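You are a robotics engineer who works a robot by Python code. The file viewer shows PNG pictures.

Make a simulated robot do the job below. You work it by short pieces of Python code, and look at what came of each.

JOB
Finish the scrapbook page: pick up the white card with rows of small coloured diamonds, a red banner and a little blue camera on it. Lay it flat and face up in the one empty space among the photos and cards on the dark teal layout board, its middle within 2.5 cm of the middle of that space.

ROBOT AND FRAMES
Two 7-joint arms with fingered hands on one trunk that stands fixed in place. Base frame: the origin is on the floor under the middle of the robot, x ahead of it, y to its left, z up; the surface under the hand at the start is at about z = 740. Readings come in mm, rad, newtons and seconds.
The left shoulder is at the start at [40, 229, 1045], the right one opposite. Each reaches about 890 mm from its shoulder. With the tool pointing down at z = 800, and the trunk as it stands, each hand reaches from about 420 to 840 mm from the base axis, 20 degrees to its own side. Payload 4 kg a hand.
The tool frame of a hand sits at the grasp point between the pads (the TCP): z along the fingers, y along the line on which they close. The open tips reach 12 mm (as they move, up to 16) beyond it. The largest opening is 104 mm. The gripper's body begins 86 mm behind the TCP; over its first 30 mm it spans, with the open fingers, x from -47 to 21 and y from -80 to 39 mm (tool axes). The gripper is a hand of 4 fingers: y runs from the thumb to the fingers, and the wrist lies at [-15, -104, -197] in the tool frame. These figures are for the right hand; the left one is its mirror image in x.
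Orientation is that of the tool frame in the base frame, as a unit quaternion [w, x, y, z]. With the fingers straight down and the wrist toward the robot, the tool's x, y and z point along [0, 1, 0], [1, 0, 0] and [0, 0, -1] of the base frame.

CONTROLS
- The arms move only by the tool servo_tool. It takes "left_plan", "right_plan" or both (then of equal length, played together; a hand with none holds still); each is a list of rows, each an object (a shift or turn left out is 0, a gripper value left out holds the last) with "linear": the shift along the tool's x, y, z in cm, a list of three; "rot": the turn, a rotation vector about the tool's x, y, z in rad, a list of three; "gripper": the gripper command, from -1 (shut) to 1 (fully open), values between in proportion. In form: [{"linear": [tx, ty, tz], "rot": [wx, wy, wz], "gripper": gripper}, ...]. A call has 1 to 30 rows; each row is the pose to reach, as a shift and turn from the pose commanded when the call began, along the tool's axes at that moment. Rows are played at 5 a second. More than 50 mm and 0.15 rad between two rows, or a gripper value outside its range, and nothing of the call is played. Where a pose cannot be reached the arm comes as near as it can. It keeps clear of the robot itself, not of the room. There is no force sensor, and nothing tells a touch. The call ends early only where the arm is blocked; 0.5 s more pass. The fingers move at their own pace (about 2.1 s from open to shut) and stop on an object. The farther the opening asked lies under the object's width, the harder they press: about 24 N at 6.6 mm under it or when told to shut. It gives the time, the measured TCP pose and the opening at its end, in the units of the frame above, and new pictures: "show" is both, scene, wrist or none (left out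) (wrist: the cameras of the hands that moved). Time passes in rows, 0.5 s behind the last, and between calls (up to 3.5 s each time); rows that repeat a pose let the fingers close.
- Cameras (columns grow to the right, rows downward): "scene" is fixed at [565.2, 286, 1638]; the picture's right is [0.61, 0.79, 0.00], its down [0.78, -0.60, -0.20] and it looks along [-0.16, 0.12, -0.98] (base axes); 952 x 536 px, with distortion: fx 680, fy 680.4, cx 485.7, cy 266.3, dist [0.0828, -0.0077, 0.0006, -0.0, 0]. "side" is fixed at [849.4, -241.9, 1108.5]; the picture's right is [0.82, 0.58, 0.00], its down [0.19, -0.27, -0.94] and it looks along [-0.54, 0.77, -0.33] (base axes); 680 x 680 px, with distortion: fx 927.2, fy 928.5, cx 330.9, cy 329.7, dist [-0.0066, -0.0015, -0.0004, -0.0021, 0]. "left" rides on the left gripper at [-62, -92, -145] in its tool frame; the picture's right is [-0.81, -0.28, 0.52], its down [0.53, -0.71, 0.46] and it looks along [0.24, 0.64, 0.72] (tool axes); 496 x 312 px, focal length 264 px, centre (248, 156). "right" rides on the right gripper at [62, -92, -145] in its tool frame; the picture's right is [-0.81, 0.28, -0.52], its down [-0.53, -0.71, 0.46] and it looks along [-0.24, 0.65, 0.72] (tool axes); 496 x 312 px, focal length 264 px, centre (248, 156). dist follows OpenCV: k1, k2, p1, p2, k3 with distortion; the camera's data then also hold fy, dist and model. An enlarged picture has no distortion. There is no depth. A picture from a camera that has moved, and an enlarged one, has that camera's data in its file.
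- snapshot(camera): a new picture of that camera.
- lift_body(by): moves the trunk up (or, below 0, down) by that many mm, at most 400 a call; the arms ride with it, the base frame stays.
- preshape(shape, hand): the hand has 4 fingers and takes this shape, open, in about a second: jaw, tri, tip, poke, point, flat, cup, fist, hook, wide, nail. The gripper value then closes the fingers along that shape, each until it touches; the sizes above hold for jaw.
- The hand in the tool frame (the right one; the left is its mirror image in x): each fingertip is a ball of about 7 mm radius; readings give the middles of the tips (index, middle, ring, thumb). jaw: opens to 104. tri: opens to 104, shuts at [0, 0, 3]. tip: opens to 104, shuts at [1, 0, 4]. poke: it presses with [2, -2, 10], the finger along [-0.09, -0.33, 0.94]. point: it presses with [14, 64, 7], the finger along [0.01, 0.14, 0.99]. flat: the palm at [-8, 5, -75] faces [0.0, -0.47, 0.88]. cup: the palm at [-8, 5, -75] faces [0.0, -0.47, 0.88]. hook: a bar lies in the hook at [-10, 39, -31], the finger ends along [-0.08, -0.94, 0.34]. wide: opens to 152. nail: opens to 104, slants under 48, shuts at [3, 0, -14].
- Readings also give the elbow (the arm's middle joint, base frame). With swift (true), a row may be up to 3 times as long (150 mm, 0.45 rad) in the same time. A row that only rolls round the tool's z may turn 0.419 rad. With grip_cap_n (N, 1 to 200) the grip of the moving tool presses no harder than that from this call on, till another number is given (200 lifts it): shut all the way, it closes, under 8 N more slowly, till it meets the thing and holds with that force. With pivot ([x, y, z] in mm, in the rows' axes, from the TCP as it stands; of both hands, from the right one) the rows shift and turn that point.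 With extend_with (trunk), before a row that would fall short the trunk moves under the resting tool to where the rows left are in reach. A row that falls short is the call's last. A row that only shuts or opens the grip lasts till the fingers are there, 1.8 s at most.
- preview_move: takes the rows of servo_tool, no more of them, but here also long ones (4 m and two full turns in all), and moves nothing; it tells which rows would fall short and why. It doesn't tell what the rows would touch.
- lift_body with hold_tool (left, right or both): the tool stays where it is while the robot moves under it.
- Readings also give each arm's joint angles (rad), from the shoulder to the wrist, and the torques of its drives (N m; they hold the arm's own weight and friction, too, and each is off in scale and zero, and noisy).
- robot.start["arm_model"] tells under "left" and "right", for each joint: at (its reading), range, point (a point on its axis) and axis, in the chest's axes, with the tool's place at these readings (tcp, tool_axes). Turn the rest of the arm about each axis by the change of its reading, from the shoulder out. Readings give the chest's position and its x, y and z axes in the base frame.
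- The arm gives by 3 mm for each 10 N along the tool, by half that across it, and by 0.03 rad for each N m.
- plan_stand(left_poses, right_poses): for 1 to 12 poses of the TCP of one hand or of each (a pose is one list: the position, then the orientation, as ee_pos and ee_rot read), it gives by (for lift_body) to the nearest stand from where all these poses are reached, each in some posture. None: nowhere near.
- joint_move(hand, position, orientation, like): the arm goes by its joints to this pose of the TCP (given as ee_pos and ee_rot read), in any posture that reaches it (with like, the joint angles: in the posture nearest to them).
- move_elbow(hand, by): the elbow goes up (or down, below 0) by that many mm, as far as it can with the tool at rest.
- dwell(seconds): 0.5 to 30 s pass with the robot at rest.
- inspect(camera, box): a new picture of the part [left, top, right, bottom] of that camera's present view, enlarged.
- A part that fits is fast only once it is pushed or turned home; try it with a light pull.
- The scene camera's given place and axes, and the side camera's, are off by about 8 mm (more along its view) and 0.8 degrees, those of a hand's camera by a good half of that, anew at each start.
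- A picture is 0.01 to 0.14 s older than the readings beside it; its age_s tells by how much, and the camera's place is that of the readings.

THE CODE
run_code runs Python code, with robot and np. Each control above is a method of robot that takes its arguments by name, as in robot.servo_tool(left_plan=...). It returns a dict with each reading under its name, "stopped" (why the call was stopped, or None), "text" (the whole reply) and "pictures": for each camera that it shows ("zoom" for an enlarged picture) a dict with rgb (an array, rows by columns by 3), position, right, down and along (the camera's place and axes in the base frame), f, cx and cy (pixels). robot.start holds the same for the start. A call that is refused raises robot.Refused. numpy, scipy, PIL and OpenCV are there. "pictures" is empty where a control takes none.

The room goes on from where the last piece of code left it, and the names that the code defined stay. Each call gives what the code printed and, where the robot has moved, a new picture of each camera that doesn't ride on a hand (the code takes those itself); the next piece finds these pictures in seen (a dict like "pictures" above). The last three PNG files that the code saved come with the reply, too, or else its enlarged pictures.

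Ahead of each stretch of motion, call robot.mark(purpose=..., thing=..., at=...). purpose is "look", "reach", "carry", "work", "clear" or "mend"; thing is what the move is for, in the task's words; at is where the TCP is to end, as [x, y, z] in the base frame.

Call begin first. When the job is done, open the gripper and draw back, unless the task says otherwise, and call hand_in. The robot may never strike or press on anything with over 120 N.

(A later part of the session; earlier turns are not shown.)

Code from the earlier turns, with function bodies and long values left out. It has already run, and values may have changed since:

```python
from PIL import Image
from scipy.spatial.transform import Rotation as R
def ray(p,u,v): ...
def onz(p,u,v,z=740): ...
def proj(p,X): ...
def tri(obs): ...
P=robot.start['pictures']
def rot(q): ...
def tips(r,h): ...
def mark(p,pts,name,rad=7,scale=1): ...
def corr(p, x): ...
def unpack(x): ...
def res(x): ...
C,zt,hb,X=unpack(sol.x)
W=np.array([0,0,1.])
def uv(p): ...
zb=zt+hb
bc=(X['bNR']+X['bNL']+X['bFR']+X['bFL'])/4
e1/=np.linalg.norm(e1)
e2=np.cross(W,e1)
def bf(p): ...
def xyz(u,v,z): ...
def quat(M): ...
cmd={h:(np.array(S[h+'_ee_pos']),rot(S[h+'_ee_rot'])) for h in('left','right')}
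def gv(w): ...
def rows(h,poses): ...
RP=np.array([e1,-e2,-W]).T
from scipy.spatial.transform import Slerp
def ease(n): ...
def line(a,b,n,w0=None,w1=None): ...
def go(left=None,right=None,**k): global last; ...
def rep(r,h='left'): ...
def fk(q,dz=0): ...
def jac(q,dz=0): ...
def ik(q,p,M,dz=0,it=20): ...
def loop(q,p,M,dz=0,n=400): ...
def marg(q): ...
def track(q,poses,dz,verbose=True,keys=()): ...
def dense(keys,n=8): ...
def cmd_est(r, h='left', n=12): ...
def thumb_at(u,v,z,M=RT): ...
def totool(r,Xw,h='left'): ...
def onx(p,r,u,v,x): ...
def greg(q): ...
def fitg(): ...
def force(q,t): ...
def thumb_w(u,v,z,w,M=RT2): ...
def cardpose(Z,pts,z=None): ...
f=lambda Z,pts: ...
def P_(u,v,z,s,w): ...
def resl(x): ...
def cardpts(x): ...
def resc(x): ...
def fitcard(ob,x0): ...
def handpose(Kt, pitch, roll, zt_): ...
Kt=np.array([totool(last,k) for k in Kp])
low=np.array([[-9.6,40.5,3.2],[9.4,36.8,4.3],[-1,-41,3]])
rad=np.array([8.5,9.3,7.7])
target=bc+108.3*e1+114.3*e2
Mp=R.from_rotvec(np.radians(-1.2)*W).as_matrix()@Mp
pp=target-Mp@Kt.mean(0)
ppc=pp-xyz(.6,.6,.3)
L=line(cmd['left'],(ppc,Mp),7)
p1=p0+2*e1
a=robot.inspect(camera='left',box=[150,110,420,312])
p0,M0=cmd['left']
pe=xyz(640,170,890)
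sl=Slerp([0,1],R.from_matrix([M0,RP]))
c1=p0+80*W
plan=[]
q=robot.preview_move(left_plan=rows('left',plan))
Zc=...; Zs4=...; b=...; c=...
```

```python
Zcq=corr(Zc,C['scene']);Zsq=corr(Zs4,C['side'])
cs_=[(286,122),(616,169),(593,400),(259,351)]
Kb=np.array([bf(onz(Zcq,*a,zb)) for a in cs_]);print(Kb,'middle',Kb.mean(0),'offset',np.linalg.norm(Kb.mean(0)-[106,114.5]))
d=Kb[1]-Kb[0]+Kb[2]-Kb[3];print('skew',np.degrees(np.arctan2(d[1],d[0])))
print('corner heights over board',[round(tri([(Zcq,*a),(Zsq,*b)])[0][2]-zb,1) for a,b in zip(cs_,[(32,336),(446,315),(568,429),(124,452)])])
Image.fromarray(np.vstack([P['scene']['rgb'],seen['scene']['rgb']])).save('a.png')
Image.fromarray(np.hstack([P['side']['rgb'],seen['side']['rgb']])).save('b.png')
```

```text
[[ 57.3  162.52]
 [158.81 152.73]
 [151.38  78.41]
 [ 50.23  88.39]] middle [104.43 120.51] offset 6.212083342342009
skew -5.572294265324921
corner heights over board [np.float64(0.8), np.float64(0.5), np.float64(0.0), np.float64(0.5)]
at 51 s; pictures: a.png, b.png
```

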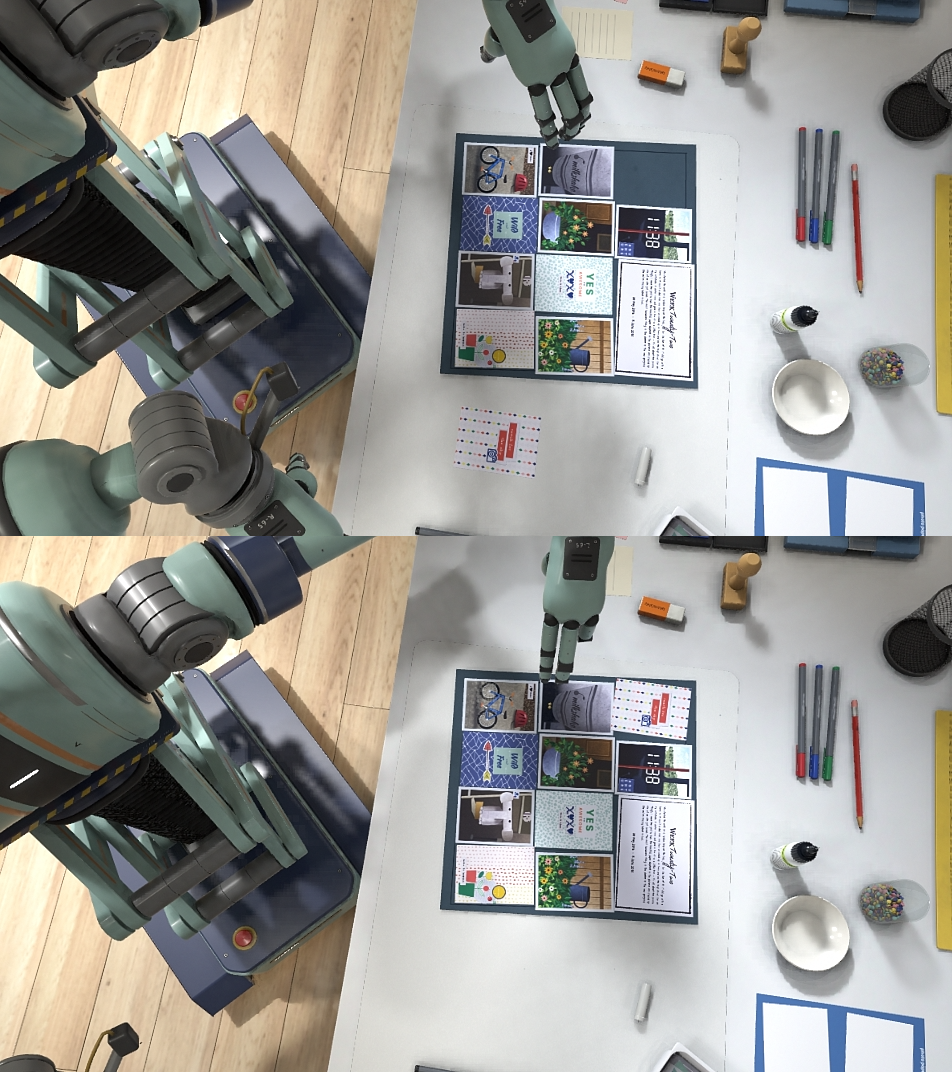

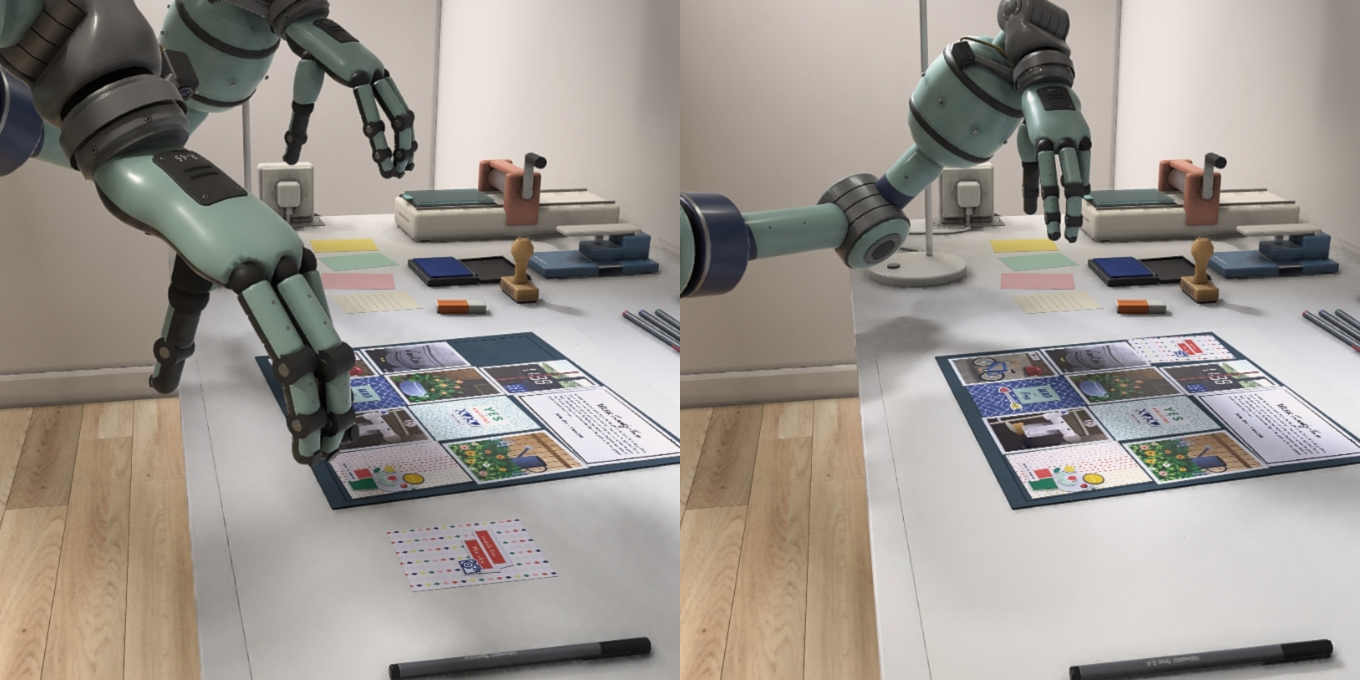

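Request:
hand_in()

```text
Handed in.
```

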